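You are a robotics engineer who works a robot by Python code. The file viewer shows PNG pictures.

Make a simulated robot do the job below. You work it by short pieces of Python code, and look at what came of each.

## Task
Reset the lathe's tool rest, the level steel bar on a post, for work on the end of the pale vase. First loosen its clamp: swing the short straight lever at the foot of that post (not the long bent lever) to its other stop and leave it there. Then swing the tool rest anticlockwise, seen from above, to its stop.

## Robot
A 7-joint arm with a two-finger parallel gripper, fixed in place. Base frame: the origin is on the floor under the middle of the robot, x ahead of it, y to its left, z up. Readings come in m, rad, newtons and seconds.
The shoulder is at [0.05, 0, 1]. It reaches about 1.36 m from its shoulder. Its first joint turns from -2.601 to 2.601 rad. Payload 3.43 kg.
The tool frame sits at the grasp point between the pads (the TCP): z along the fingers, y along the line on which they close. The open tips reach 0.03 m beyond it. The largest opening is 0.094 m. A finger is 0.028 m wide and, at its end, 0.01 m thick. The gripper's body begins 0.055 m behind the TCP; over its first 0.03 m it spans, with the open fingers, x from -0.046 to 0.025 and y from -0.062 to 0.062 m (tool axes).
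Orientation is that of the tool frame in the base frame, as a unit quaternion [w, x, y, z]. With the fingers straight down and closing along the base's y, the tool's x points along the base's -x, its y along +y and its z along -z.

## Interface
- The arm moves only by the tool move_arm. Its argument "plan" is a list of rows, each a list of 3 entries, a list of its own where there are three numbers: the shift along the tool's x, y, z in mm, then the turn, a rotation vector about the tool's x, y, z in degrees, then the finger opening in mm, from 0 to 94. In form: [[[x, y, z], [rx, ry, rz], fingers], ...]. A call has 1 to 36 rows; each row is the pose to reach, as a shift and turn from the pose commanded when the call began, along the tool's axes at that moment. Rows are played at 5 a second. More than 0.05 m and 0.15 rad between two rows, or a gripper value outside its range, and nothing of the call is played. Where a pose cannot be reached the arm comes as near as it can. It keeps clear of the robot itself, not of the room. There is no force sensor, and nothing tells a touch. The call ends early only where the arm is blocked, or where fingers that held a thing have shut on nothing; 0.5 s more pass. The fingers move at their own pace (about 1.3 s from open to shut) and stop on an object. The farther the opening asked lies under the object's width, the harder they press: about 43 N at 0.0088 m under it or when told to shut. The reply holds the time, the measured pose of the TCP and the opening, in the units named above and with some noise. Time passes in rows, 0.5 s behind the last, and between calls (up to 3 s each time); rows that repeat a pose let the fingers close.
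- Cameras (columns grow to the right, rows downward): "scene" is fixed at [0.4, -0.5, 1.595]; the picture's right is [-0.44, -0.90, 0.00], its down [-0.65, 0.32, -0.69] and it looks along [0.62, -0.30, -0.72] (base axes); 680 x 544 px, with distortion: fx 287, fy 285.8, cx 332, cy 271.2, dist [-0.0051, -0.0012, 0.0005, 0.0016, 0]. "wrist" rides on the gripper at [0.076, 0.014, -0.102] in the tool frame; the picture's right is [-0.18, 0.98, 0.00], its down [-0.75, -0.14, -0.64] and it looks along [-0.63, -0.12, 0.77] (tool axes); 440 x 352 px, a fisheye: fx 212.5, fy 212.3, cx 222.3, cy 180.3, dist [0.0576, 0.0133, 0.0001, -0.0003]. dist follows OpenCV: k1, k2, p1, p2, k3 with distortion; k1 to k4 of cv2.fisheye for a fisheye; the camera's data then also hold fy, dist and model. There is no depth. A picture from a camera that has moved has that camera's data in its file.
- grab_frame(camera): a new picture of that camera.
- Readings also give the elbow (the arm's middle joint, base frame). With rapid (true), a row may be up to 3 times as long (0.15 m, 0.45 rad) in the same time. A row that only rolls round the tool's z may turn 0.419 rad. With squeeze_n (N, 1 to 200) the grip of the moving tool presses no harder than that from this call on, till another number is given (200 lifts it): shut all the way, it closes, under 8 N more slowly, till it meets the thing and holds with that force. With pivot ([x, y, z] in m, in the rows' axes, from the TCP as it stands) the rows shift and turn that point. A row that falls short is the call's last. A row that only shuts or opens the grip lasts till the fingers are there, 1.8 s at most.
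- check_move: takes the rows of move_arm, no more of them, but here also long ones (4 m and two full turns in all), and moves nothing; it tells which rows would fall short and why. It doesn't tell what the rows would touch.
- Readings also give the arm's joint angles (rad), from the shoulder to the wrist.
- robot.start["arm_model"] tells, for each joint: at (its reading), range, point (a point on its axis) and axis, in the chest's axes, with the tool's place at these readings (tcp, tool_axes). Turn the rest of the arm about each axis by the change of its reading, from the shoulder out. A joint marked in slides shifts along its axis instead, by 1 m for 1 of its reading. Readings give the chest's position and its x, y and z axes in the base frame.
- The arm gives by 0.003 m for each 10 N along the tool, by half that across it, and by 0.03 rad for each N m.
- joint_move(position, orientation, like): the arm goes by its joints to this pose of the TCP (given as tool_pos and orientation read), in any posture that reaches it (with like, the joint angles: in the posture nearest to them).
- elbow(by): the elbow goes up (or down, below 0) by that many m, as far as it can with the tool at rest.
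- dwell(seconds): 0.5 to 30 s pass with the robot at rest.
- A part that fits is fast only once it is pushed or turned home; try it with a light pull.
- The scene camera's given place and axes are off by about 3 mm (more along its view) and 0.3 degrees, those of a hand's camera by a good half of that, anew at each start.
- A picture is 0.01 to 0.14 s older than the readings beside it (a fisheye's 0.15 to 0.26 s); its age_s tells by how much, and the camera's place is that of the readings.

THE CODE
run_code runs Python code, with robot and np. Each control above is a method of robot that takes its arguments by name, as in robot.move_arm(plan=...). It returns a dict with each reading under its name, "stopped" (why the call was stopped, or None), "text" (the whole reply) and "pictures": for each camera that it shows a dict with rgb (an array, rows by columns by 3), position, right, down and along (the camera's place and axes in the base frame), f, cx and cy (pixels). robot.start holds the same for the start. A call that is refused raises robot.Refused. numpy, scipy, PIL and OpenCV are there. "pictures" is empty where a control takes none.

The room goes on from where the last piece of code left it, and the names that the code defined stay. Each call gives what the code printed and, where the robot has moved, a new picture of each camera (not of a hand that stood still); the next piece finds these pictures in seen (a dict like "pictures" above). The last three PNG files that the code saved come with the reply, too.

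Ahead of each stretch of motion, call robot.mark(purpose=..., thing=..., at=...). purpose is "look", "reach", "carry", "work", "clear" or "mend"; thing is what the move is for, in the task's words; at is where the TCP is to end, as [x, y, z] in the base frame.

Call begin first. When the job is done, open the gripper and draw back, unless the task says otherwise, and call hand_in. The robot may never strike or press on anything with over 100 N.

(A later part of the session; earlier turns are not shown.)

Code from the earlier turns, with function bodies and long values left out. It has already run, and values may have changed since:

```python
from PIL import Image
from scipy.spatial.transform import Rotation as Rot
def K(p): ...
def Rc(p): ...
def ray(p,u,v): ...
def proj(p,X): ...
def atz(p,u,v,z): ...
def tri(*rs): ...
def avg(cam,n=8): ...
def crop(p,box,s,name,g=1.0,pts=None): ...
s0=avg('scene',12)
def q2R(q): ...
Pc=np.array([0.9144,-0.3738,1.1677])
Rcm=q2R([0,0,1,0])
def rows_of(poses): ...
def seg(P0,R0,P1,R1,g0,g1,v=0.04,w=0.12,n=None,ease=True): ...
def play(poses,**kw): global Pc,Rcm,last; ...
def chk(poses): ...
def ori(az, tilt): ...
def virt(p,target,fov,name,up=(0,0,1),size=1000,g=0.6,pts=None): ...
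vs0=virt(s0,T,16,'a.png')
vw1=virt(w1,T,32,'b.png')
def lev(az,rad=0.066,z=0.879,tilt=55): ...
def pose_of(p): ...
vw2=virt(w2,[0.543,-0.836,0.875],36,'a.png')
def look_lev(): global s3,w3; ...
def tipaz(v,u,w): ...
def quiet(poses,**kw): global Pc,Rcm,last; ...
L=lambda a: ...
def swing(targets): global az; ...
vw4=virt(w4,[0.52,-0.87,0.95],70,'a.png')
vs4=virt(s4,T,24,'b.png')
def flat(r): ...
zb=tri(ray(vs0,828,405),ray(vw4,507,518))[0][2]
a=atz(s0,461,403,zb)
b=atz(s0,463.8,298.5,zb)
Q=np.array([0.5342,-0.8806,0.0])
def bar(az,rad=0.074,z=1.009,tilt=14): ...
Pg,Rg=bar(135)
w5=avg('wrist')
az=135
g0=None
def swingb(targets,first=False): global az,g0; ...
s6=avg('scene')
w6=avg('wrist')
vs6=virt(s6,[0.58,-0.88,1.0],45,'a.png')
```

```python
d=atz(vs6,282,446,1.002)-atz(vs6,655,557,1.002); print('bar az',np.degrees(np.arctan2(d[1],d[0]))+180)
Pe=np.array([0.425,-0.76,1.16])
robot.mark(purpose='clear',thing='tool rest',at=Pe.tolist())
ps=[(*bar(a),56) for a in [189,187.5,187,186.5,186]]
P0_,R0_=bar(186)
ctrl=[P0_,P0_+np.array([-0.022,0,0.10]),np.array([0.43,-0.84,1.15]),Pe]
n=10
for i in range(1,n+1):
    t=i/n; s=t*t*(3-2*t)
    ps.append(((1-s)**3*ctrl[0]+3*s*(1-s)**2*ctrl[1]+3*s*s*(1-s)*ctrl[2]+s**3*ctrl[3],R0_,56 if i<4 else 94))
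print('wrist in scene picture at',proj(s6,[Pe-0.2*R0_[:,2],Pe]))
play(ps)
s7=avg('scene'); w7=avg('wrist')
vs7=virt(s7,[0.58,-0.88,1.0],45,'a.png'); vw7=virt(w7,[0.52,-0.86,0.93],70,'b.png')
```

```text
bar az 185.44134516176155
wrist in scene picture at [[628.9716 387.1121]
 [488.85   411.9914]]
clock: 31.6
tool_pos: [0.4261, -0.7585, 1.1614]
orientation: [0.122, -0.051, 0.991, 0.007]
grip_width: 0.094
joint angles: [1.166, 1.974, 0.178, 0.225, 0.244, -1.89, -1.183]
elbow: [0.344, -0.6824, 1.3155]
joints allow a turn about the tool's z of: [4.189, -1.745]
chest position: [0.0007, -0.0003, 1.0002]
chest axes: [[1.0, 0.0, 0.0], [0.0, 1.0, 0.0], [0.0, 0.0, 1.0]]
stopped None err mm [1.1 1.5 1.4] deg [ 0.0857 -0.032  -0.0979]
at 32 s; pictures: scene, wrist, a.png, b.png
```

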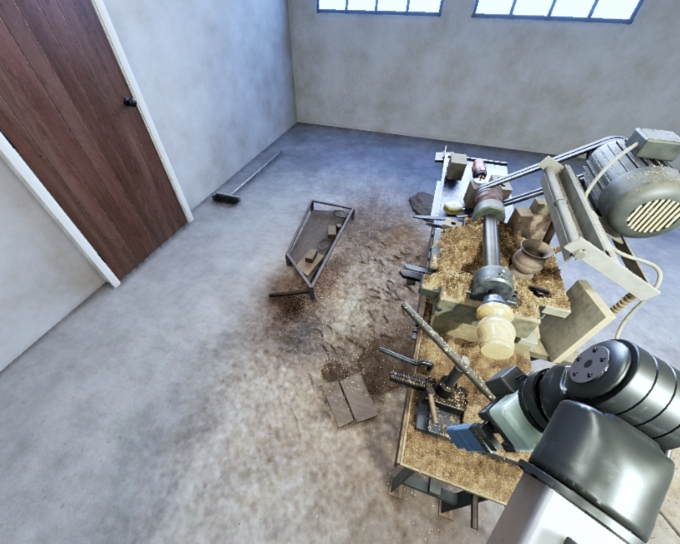

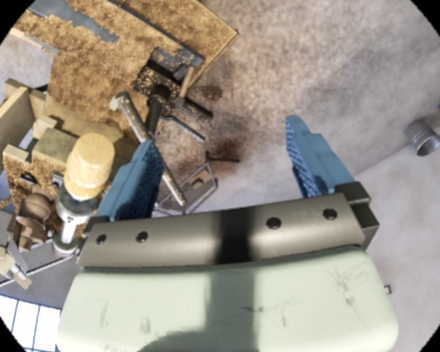

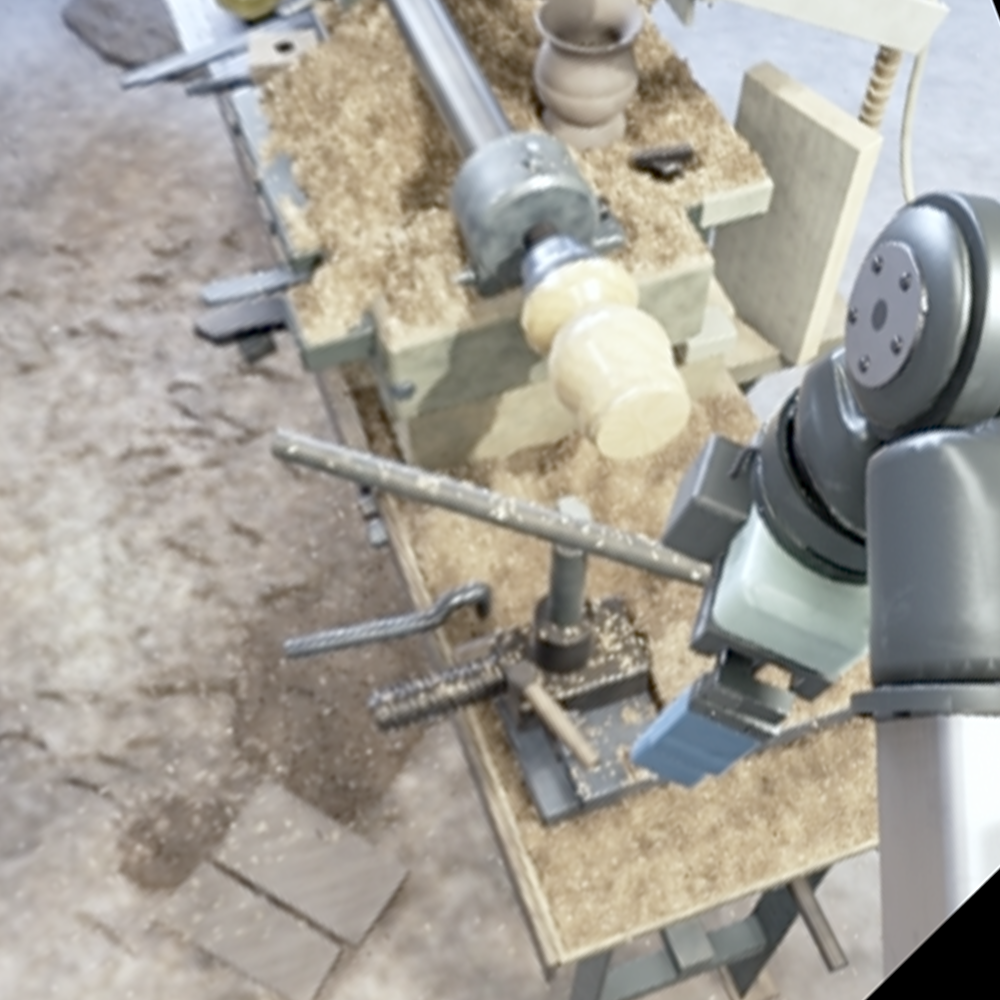

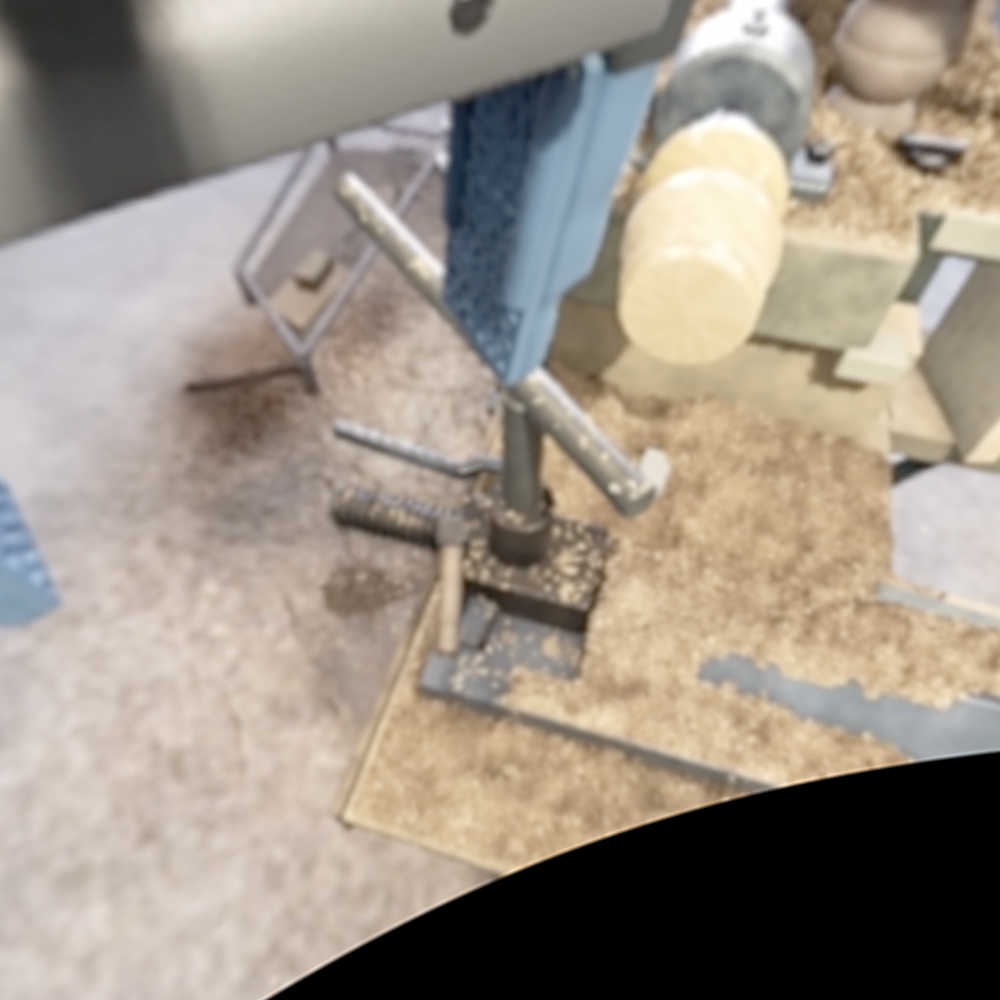

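```python
a=virt(s3,[0.52,-0.825,0.872],10,'t.png',size=500)['rgb']; b=virt(s7,[0.52,-0.825,0.872],10,'t.png',size=500)['rgb']
c=virt(s6,[0.70,-0.865,1.0],10,'t.png',size=500)['rgb']; d=virt(s7,[0.70,-0.865,1.0],10,'t.png',size=500)['rgb']
im=np.vstack([np.hstack([a,b]),np.hstack([c,d])]); im[::50]=(255,0,0); im[:,::50]=(255,0,0)
Image.fromarray(im).save('t.png')
```

```text
at 32 s; pictures: t.png
```

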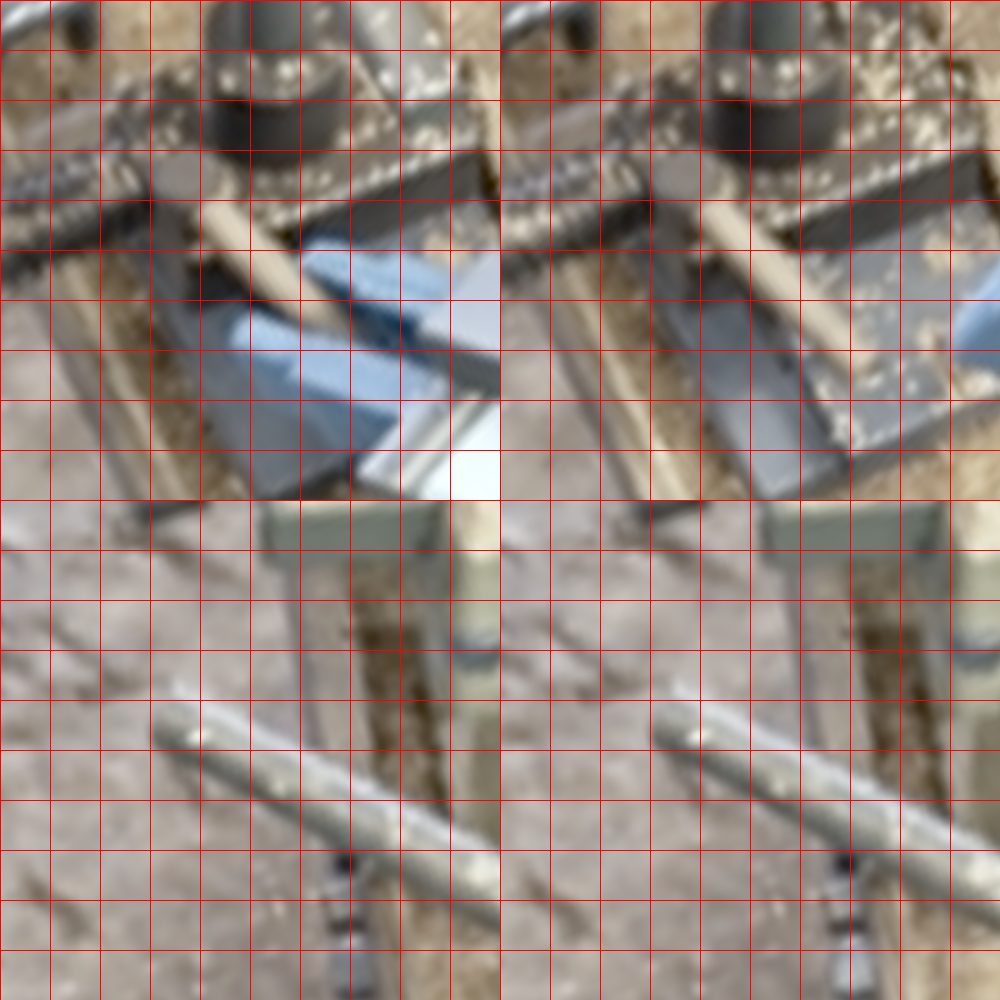

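Request:
hand_in()

```text
Handed in.
```

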